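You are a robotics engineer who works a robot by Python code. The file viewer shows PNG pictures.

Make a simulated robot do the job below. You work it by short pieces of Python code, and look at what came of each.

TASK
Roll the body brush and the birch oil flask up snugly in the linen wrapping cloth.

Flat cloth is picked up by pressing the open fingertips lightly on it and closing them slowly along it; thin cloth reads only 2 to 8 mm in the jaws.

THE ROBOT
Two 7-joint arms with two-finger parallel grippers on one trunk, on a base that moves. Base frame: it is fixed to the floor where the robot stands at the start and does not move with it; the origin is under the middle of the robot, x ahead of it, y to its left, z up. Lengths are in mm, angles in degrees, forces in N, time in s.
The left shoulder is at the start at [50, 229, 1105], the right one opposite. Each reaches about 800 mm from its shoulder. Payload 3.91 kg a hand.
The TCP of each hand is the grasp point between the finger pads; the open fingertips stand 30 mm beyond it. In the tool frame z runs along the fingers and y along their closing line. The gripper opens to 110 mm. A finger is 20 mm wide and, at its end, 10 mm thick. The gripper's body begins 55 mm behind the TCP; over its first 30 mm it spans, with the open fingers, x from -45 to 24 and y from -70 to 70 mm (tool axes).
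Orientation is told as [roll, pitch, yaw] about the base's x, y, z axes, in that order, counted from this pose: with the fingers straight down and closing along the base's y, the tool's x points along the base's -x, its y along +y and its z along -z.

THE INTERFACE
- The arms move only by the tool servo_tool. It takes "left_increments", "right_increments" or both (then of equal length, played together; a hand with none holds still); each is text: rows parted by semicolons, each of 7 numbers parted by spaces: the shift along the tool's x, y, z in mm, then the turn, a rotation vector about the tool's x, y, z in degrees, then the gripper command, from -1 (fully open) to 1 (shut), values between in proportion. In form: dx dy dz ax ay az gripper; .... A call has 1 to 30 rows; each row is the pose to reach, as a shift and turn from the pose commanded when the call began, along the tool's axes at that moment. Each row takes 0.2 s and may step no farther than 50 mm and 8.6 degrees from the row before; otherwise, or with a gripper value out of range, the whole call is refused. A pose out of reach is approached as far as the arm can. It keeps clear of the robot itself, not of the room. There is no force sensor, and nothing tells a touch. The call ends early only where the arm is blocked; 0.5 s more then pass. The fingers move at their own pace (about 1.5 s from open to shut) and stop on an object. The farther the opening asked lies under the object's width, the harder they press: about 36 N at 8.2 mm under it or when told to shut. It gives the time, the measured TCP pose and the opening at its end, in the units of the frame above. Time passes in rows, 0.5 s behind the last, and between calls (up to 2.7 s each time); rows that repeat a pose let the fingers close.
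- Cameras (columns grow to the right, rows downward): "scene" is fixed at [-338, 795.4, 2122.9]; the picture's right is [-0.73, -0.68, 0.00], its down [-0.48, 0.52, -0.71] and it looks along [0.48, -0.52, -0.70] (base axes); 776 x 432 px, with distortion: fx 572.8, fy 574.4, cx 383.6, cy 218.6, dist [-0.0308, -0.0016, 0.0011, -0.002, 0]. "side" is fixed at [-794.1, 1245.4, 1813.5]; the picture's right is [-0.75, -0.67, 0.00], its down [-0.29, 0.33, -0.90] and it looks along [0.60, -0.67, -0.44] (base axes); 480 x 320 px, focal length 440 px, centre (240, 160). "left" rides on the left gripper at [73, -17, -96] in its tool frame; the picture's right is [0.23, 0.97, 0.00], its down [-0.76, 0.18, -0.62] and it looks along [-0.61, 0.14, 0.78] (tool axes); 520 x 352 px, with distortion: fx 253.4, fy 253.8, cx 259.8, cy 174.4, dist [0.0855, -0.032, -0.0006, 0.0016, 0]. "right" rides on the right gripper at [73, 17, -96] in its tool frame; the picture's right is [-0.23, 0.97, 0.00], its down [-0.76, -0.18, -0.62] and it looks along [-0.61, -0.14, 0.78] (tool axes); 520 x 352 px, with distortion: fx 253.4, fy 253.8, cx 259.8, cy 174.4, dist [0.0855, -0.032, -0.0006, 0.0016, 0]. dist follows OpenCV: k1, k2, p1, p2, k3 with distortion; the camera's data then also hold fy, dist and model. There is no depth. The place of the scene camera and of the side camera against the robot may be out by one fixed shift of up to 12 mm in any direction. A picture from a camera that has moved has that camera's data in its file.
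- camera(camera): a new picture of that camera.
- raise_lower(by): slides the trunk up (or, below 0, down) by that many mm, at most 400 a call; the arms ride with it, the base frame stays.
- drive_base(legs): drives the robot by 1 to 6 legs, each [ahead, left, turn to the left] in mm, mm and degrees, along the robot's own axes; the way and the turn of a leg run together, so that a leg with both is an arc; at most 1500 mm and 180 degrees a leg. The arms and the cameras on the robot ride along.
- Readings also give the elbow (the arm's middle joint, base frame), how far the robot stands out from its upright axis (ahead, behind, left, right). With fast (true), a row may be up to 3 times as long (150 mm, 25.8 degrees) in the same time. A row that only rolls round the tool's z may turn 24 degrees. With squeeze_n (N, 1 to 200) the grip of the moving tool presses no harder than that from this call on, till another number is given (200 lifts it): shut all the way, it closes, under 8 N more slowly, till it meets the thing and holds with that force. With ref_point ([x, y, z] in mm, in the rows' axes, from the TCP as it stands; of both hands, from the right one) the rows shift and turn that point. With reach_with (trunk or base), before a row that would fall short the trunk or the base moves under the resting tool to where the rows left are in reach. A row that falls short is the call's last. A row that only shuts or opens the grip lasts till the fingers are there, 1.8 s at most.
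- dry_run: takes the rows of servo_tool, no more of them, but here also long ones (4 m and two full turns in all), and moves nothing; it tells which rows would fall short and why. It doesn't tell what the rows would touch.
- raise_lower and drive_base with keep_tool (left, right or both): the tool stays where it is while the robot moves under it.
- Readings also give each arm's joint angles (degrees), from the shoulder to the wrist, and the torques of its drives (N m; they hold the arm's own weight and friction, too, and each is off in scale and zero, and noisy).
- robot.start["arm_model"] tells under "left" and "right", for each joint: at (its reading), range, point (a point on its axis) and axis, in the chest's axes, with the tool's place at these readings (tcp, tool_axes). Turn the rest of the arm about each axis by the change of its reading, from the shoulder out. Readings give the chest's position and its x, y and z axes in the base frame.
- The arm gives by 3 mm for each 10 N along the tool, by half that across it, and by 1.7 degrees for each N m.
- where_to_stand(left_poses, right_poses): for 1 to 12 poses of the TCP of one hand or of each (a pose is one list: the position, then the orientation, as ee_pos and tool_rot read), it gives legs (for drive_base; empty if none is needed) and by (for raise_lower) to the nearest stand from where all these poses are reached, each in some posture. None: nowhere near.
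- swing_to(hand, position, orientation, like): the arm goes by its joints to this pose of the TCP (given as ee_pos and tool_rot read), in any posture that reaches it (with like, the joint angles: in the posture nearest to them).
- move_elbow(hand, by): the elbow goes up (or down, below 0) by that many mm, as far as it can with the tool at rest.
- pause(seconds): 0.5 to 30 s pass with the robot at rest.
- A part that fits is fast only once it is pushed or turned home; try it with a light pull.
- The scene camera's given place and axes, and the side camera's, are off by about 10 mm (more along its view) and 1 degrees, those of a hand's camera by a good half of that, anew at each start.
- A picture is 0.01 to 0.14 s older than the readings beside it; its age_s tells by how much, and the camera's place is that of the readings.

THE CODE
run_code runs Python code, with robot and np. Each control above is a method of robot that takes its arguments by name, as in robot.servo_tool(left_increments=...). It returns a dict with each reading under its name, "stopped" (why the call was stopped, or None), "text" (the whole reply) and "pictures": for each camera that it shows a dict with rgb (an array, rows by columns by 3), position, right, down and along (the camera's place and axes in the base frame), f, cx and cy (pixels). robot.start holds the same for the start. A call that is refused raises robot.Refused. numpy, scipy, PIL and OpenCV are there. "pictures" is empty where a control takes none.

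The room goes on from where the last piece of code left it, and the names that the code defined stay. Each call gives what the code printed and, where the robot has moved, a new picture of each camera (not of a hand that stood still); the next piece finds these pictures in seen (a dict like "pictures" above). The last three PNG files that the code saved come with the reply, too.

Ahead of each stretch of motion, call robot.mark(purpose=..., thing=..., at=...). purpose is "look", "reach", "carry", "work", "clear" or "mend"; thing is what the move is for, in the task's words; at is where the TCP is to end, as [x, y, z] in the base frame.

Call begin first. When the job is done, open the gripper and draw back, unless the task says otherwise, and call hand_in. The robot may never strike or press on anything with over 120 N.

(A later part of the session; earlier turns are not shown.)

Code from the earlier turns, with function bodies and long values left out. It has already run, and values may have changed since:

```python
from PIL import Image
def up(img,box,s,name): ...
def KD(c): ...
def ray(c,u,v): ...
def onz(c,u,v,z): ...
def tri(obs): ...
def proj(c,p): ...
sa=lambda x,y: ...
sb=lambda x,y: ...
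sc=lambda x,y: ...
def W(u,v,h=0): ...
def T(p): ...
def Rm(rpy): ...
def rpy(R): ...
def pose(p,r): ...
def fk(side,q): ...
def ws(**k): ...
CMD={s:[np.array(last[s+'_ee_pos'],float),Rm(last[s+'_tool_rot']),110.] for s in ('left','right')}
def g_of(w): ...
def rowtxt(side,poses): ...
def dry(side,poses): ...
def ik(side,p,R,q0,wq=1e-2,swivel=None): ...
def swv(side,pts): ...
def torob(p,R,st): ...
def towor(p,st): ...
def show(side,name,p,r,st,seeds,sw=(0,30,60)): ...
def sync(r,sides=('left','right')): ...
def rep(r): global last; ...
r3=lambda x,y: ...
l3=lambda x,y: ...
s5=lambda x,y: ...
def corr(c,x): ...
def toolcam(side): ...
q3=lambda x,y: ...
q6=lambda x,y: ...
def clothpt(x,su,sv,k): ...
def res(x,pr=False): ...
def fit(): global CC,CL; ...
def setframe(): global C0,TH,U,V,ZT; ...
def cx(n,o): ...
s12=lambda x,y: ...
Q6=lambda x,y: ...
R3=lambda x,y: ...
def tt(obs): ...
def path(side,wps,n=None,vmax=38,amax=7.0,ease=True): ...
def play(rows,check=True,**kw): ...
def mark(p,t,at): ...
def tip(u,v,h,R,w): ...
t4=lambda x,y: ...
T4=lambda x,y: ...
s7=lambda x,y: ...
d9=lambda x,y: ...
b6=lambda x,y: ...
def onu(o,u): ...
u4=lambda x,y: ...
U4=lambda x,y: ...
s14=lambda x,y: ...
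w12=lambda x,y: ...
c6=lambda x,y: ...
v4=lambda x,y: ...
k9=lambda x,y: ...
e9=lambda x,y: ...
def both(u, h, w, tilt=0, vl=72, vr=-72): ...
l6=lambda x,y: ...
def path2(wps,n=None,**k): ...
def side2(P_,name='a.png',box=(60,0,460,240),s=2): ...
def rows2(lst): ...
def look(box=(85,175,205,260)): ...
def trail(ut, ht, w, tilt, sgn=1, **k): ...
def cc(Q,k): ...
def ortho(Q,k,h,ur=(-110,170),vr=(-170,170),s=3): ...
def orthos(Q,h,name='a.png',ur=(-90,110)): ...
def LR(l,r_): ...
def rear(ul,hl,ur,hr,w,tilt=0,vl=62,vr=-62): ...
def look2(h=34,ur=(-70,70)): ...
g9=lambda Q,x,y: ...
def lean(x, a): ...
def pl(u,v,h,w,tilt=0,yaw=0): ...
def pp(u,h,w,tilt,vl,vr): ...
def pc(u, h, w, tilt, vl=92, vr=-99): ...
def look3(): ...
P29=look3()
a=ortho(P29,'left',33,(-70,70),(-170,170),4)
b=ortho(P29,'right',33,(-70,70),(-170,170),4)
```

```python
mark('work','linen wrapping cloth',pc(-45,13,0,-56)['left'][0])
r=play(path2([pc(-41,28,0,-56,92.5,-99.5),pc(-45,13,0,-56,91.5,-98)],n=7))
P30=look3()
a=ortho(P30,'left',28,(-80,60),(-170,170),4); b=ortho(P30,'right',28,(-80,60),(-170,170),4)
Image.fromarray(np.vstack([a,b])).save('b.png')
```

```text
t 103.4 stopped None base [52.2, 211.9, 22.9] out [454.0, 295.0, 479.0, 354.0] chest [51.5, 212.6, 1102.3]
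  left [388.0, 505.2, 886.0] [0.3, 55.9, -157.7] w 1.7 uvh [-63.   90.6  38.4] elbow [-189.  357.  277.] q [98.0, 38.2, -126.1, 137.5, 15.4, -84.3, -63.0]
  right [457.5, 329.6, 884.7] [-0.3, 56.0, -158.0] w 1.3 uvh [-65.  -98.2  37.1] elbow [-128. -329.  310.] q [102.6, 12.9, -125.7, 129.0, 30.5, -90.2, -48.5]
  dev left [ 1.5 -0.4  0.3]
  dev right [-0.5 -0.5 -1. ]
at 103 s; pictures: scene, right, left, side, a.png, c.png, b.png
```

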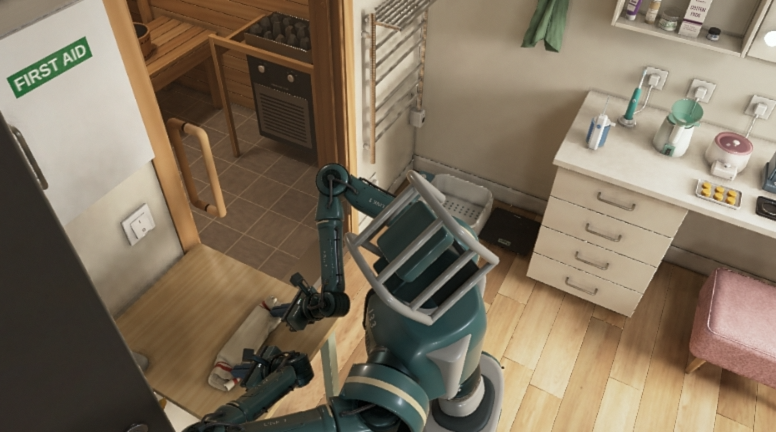

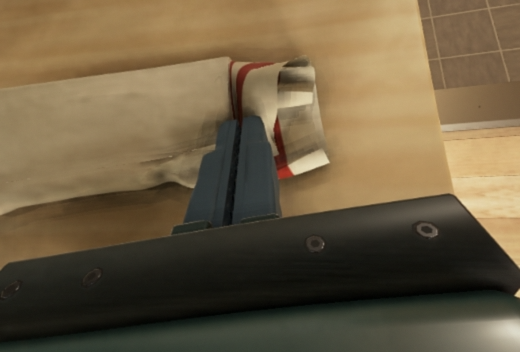

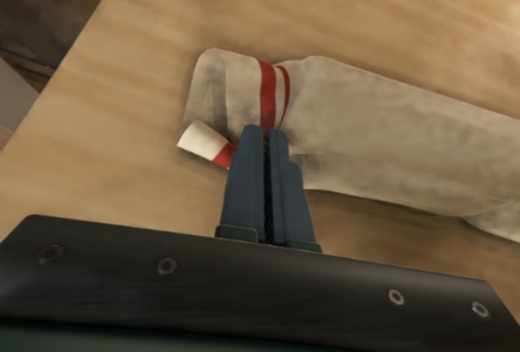

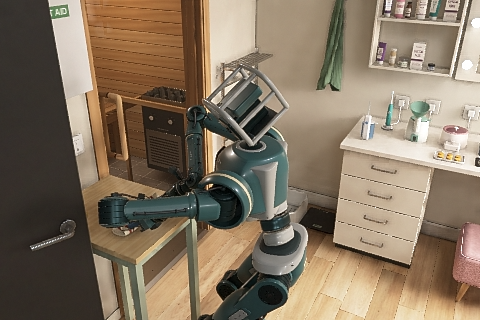

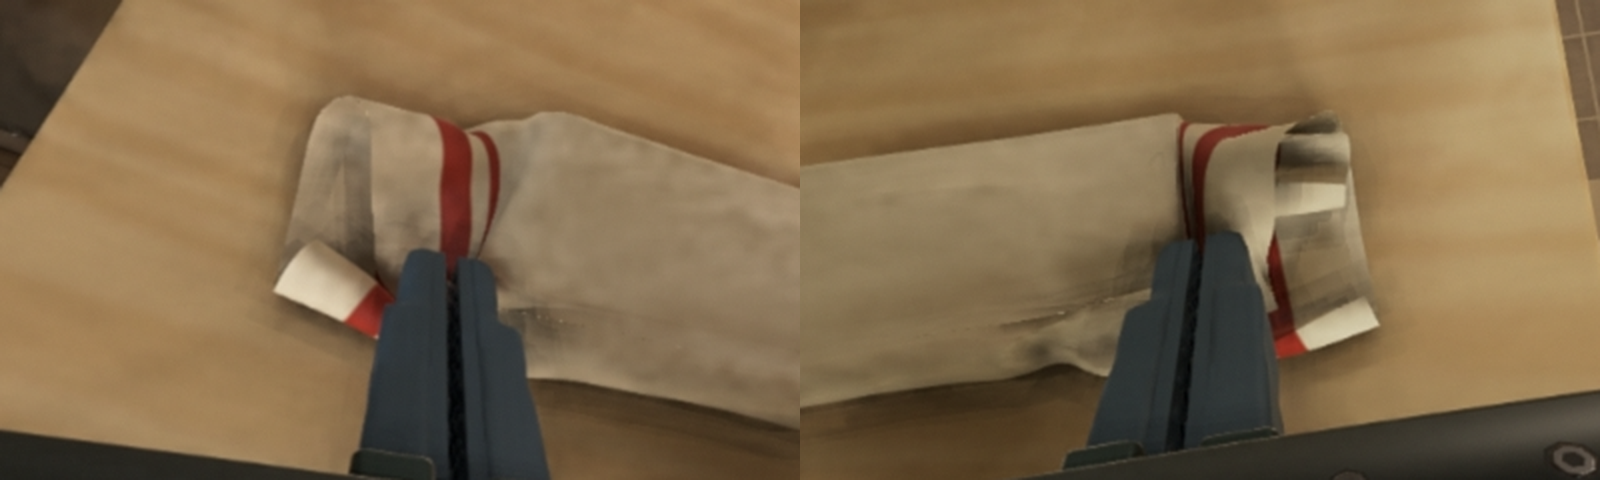

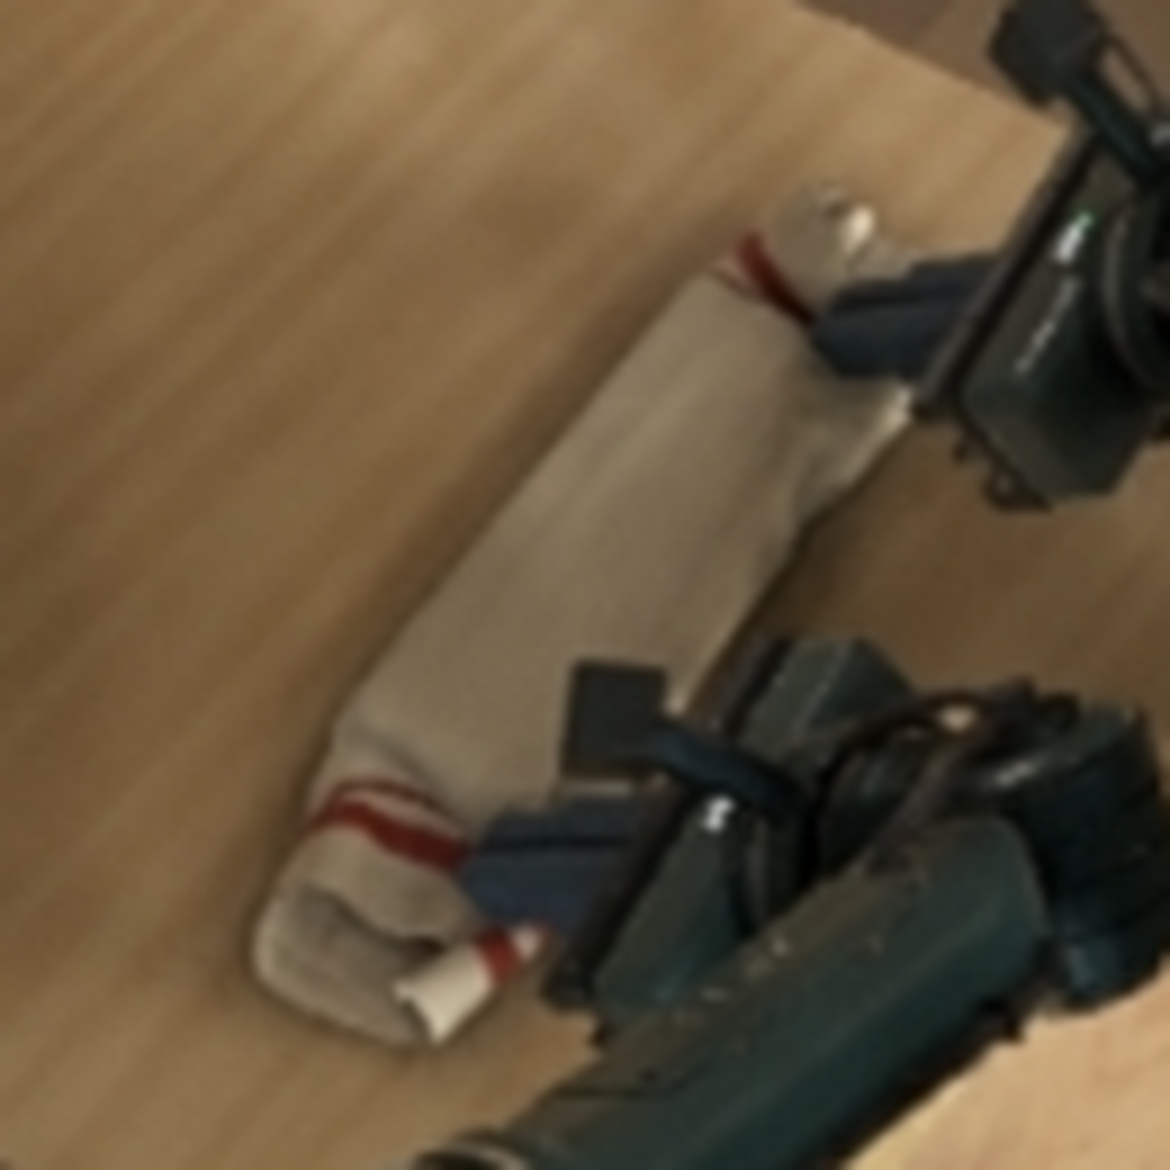

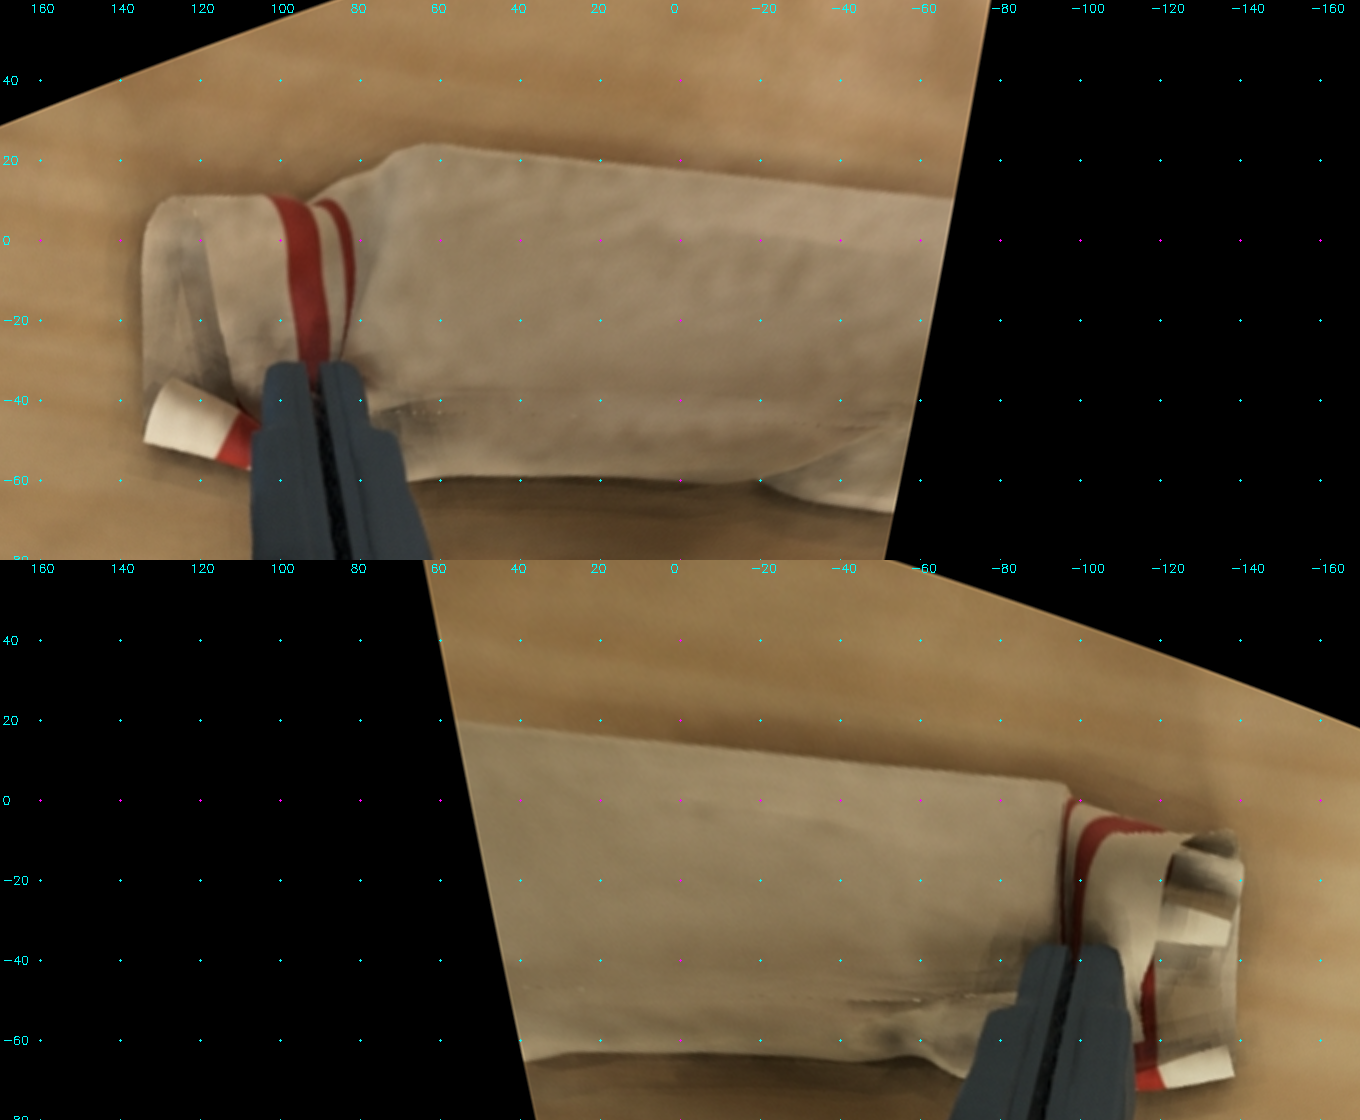

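```python
print(CMD)
Q=look3()
```

```text
{'left': [array([386.5, 505.6, 885.7]), array([[ 0.5,  0.4,  0.8],
       [ 0.2, -0.9,  0.3],
       [ 0.8, -0. , -0.6]]), 0.0], 'right': [array([458. , 330.1, 885.7]), array([[ 0.5,  0.4,  0.8],
       [ 0.2, -0.9,  0.3],
       [ 0.8, -0. , -0.6]]), 0.0]}
at 103 s; pictures: a.png, b.png, c.png
```

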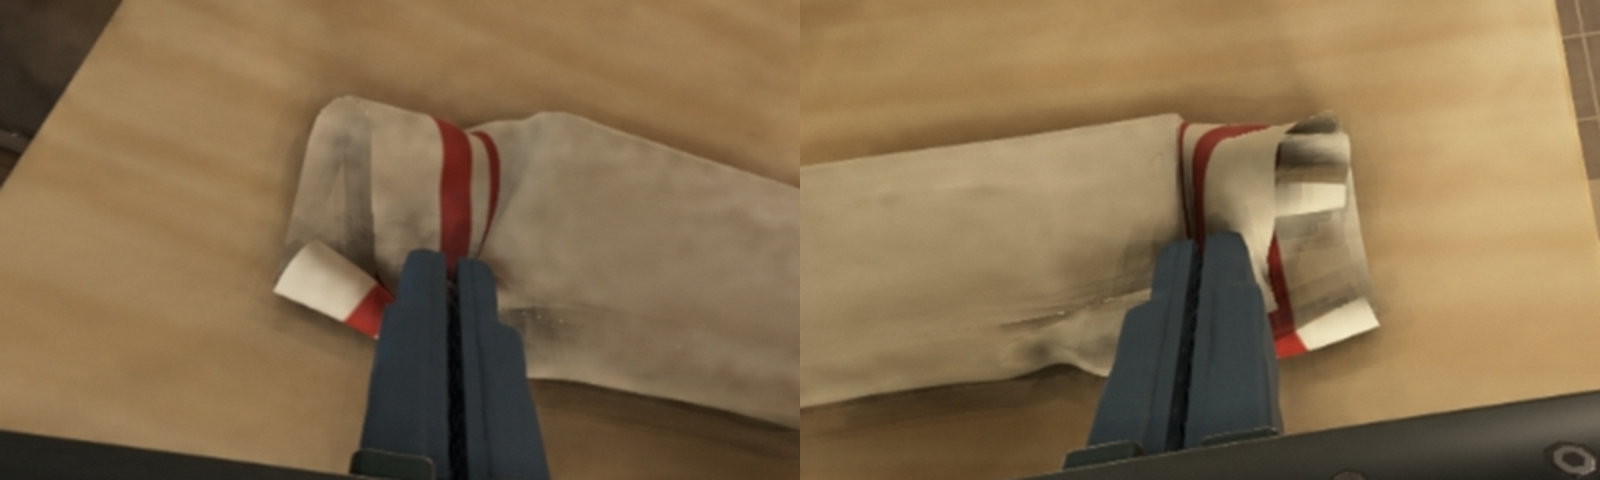

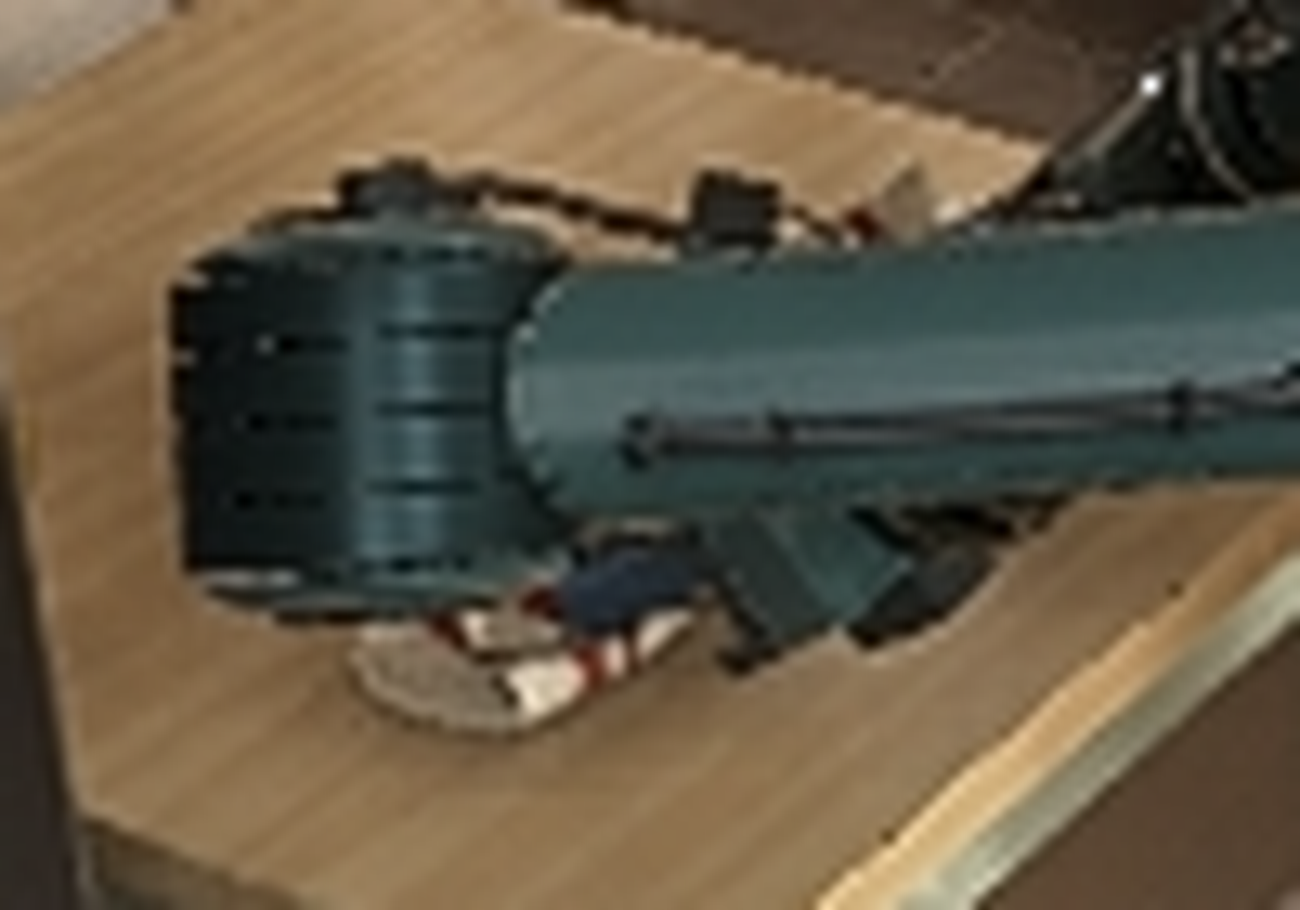

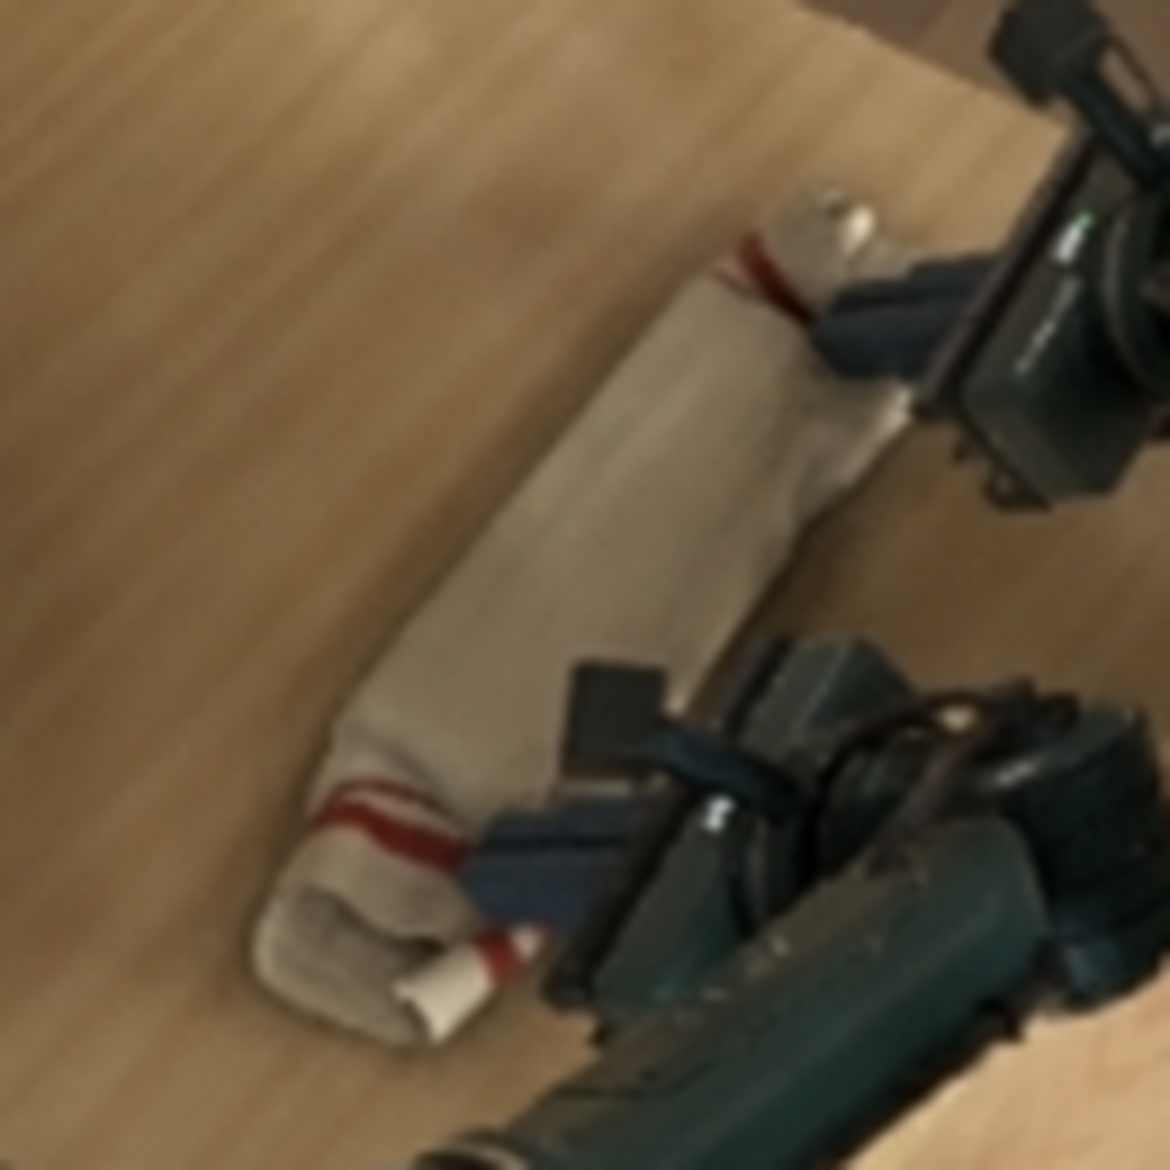

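```python
end=pc(-50,120,40,-30,110,-116)
mark('clear','linen wrapping cloth',end['left'][0])
L=[]
for w in (6,11,16,21,26,30,30):
    L.append(pc(-45,13,w,-56,91.5+w/2,-98-w/2))
r=play(rows2(L))
Q=look3()
```

```text
t 105.0 stopped None base [52.2, 211.9, 22.9] out [454.0, 295.0, 496.0, 366.0] chest [51.8, 212.3, 1105.9]
  left [380.5, 518.4, 884.6] [0.2, 55.9, -157.8] w 30.3 uvh [-65.  105.7  37. ] elbow [-199.  376.  273.] q [96.7, 42.3, -126.3, 138.2, 12.8, -82.6, -65.2]
  right [464.1, 315.9, 883.6] [-0.3, 55.8, -158.1] w 29.9 uvh [ -64.  -113.4   36. ] elbow [-132. -347.  316.] q [102.9, 15.4, -127.5, 130.4, 28.5, -89.2, -48.3]
  dev left [-0.3 -1.  -1.1]
  dev right [ 0.4 -0.3 -2.1]
at 105 s; pictures: scene, right, left, side, a.png, b.png, c.png
```

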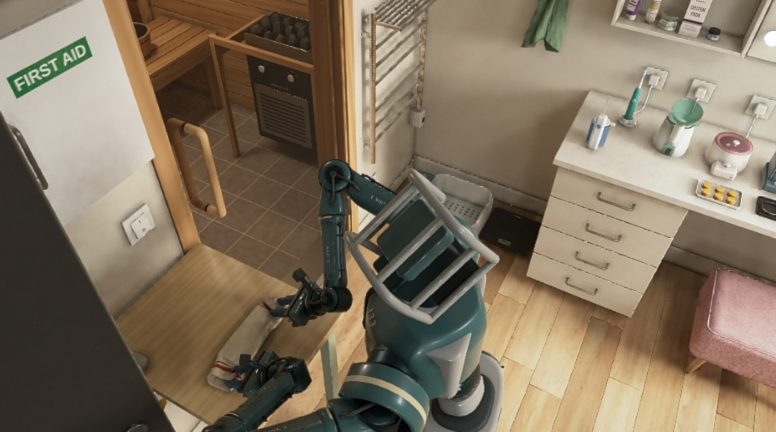

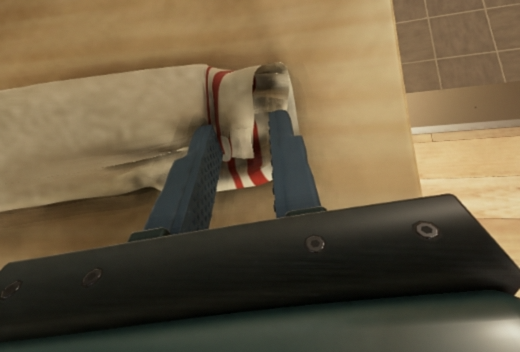

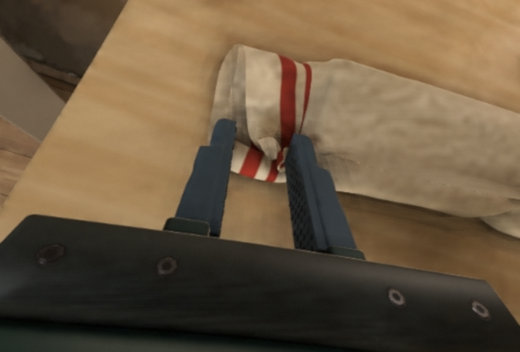

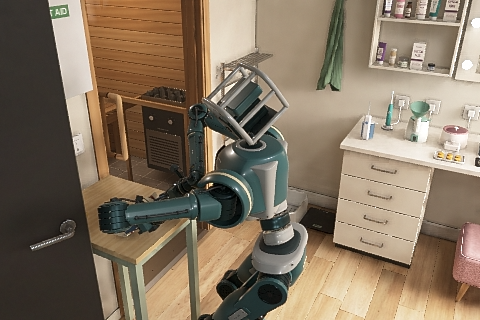

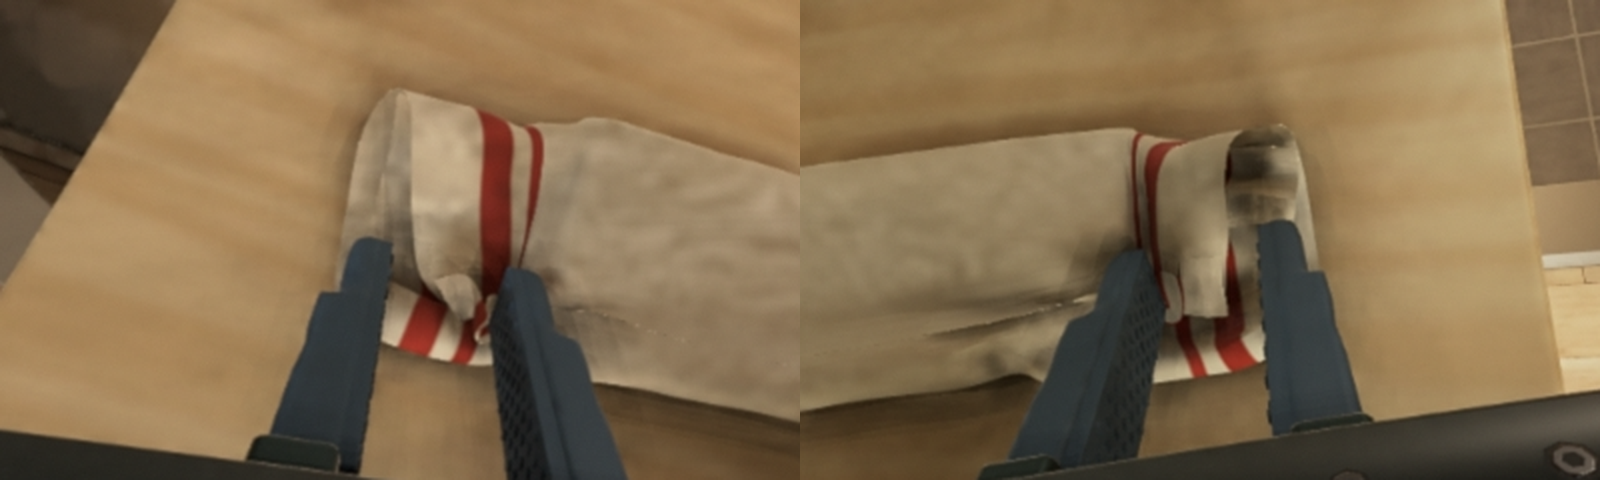

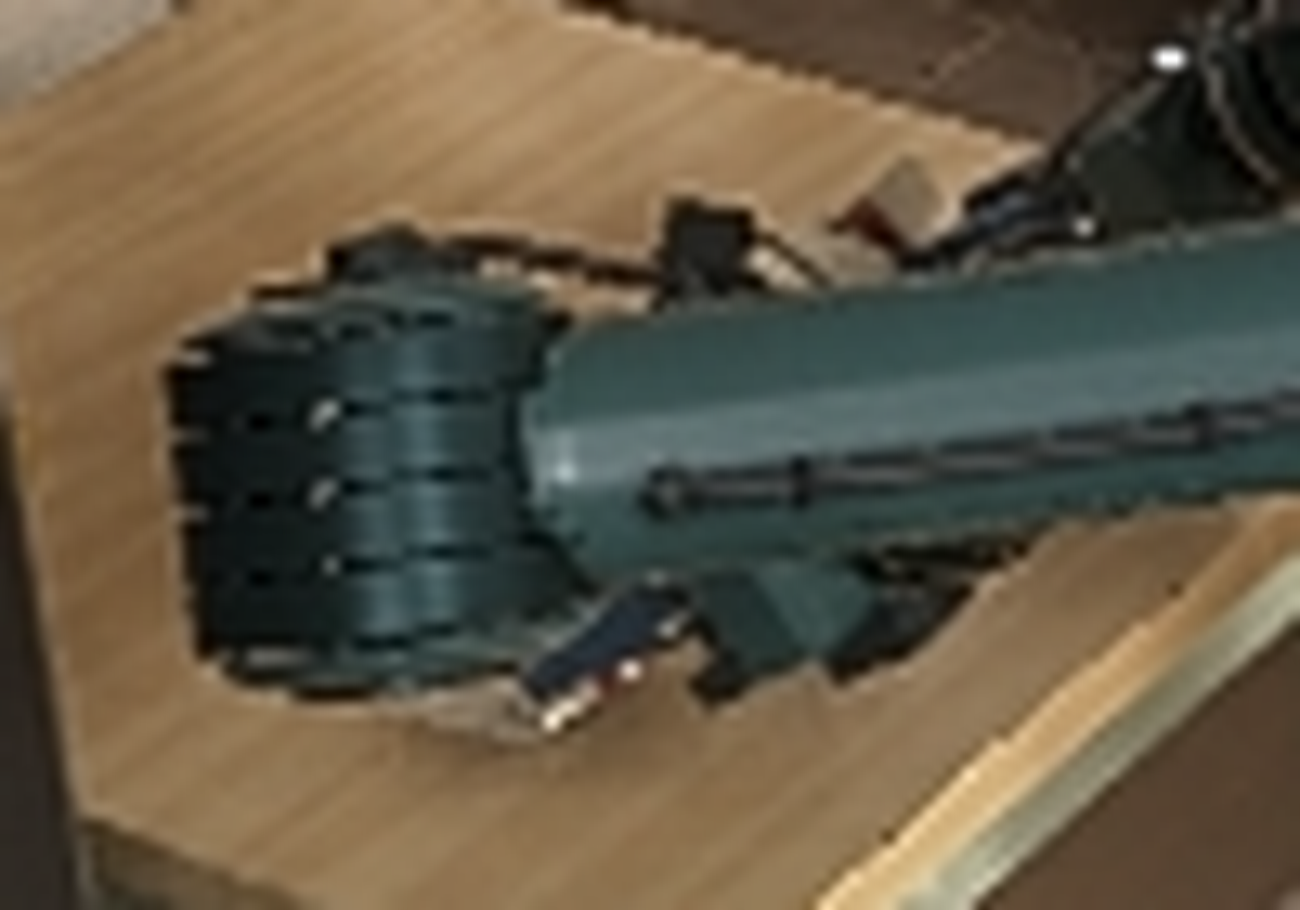

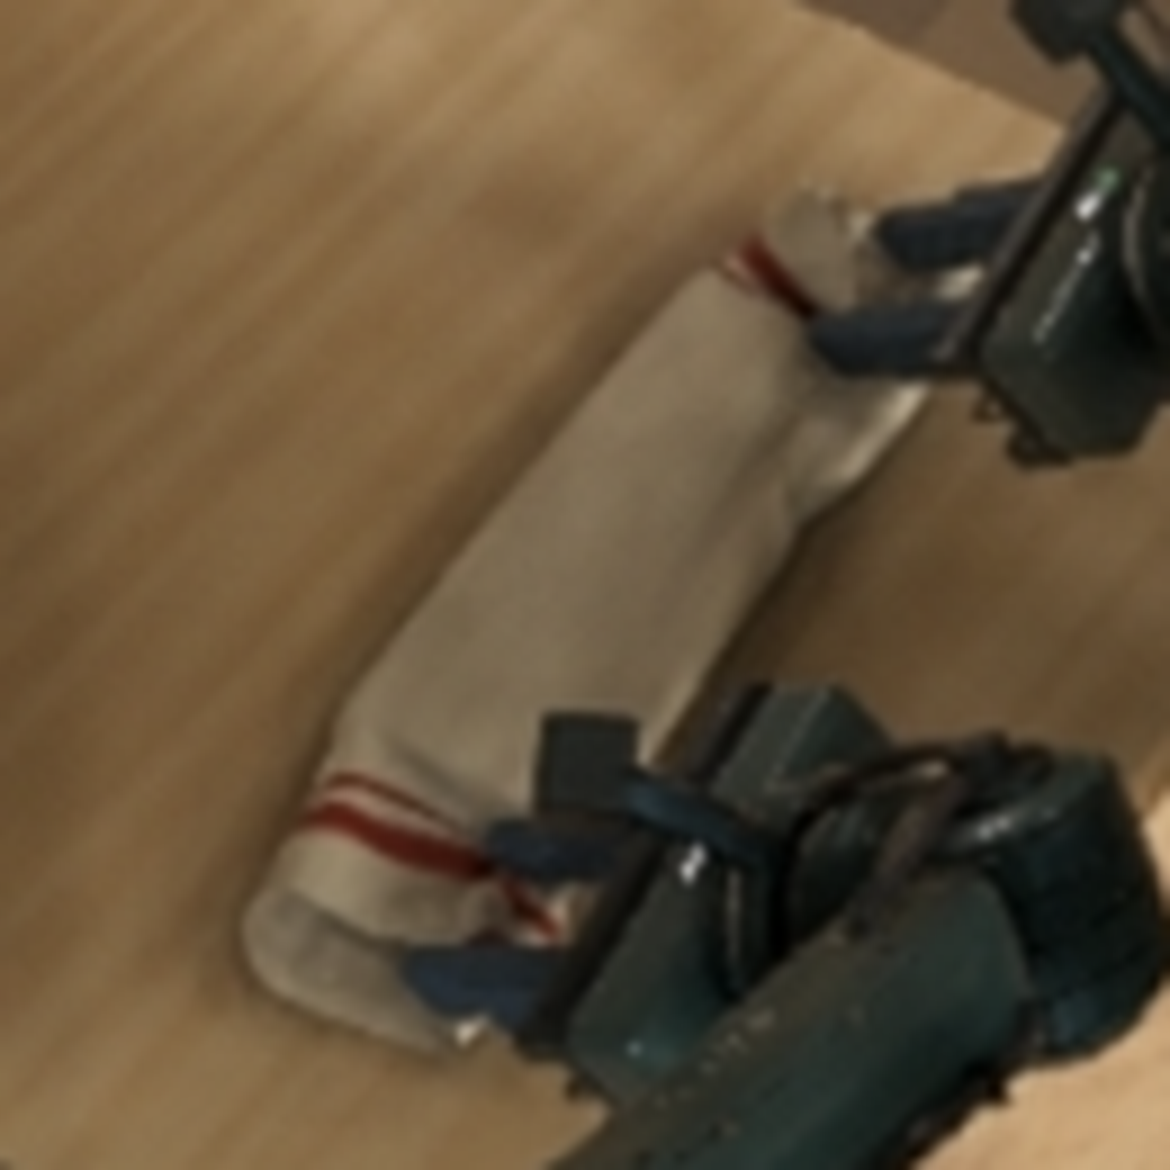

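```python
wps=[pc(-46,30,30,-55,106.5,-113),pc(-47,60,32,-49,106.5,-113),pc(-48,100,40,-38,106.5,-113),pc(-50,130,45,-30,106.5,-113)]
r=play(path2(wps,n=10))
Q=look3()
```

```text
t 107.6 stopped None base [52.2, 211.9, 22.9] out [461.0, 295.0, 506.0, 419.0] chest [51.6, 212.9, 1104.1]
  left [389.0, 522.0, 1008.5] [-0.1, 30.1, -158.2] w 44.2 uvh [-55.7 105.8 160.9] elbow [-240.  390.  363.] q [119.9, 46.4, -108.1, 128.1, 78.5, -75.4, -97.9]
  right [471.6, 317.3, 1008.2] [0.0, 29.8, -157.8] w 44.2 uvh [ -56.5 -115.   160.6] elbow [-182. -404.  397.] q [120.5, 27.5, -107.0, 121.3, 81.7, -75.9, -84.6]
  dev left [ 0.8 -0.4 -0.1]
  dev right [ 0.6 -1.9 -0.4]
at 108 s; pictures: scene, right, left, side, a.png, b.png, c.png
```

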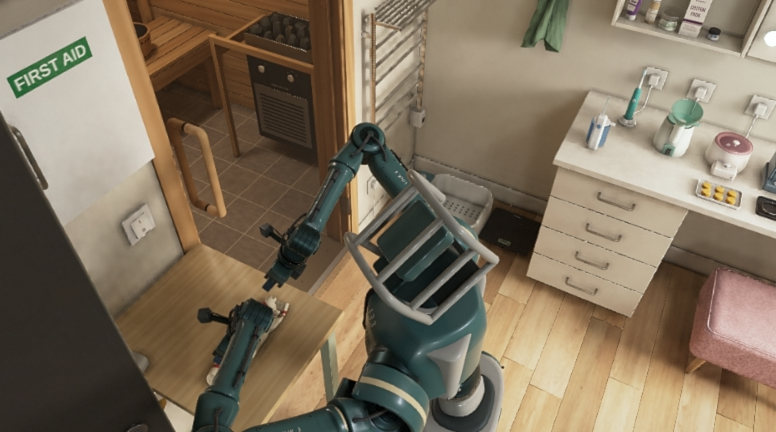

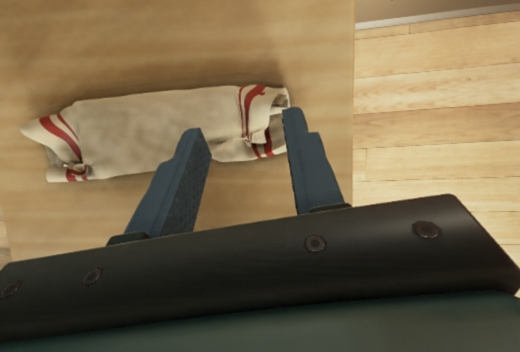

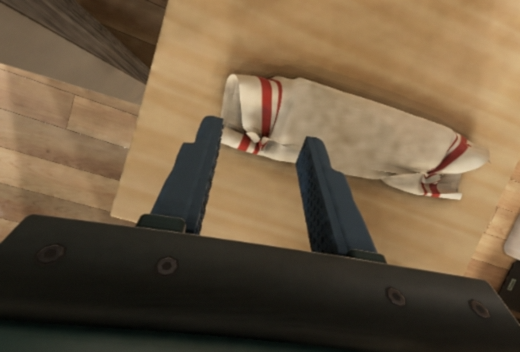

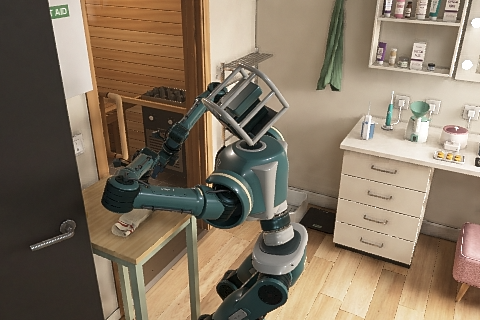

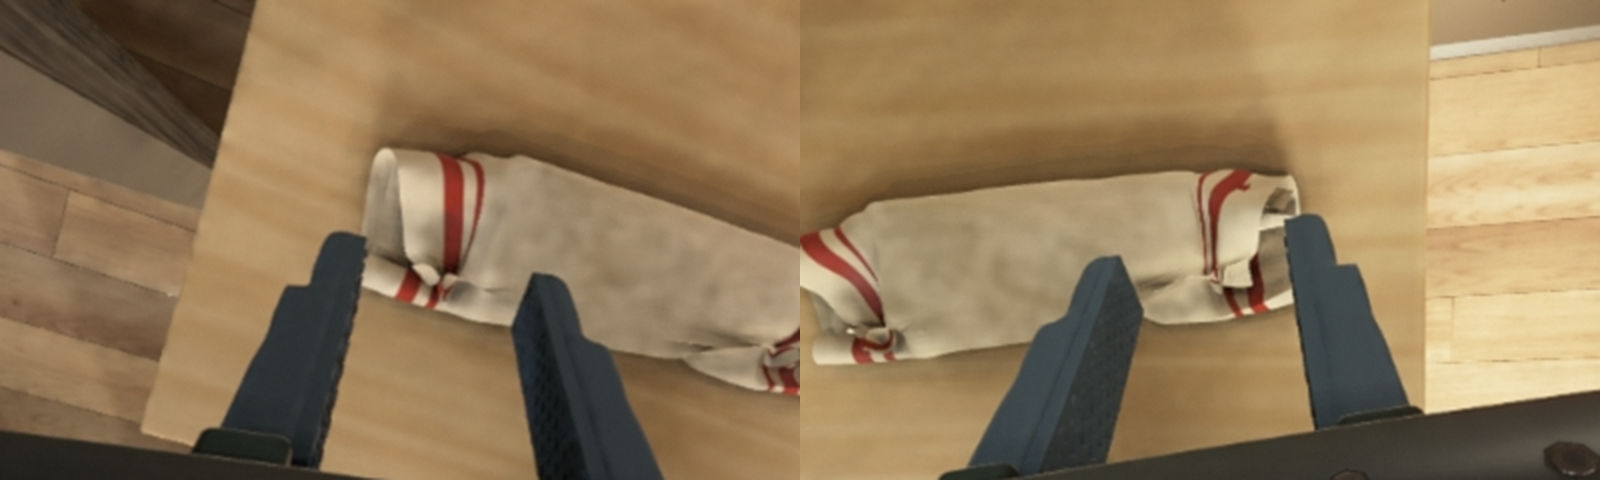

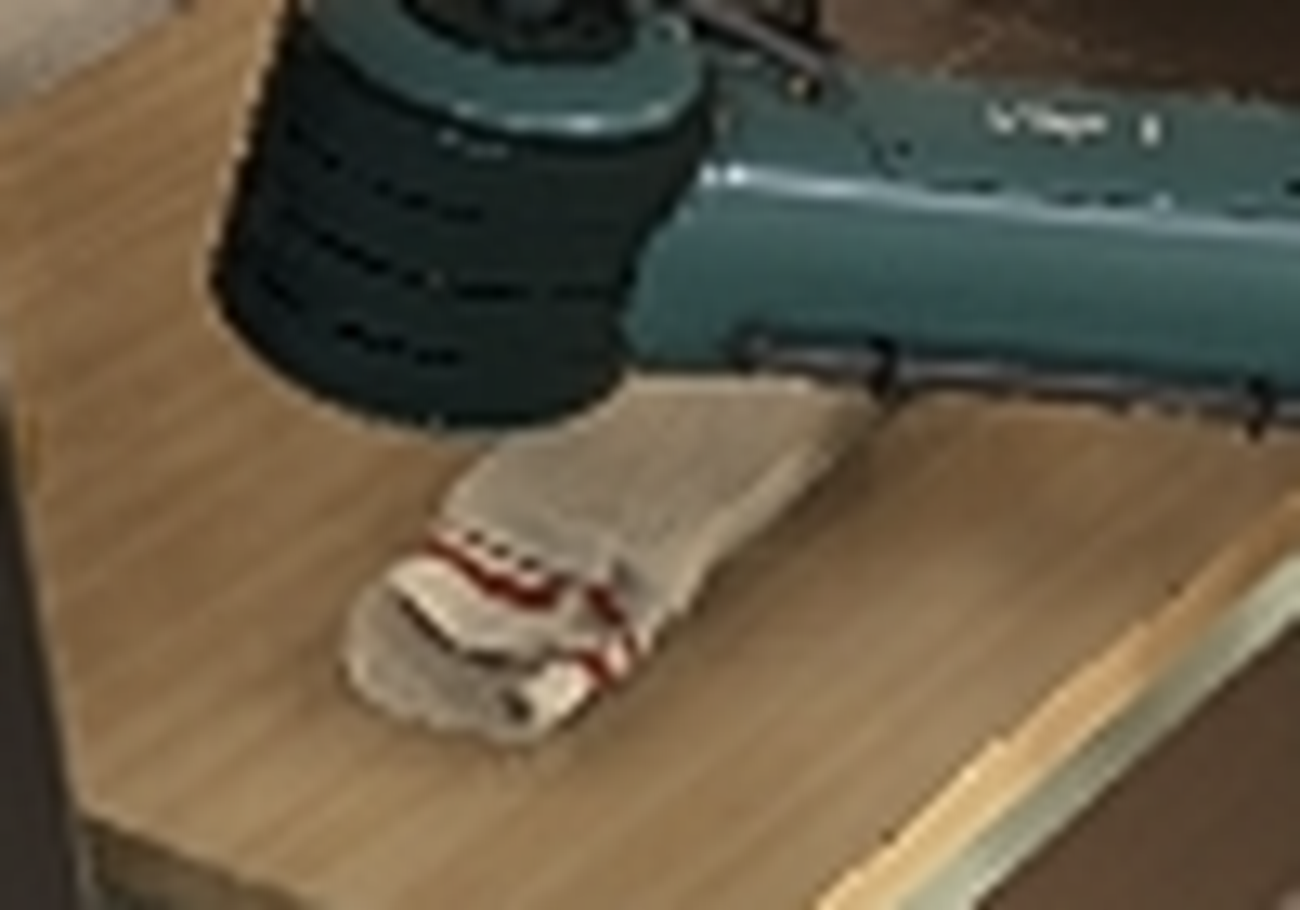

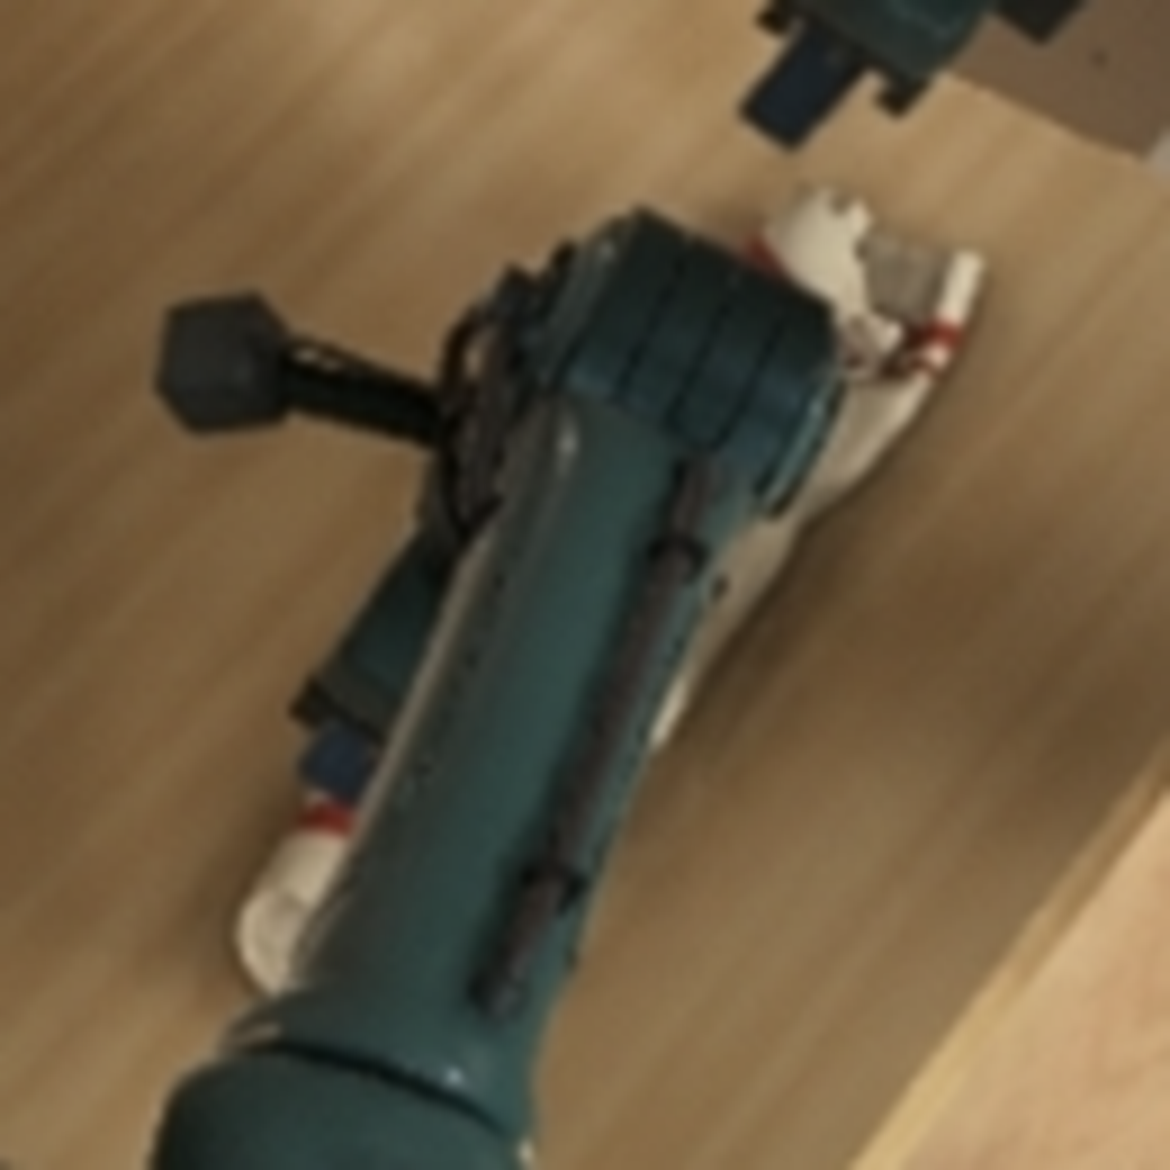

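```python
from PIL import Image
ims=[ortho(Q,k,25,ur=(-100,60),vr=(-180,180),s=4) for k in('left','right')]
Image.fromarray(np.vstack(ims)).save('a.png')
up(Q['left']['rgb'],(200,50,500,220),5,'b.png'); up(Q['right']['rgb'],(10,60,310,210),5,'c.png')
```

```text
at 108 s; pictures: a.png, b.png, c.png
```

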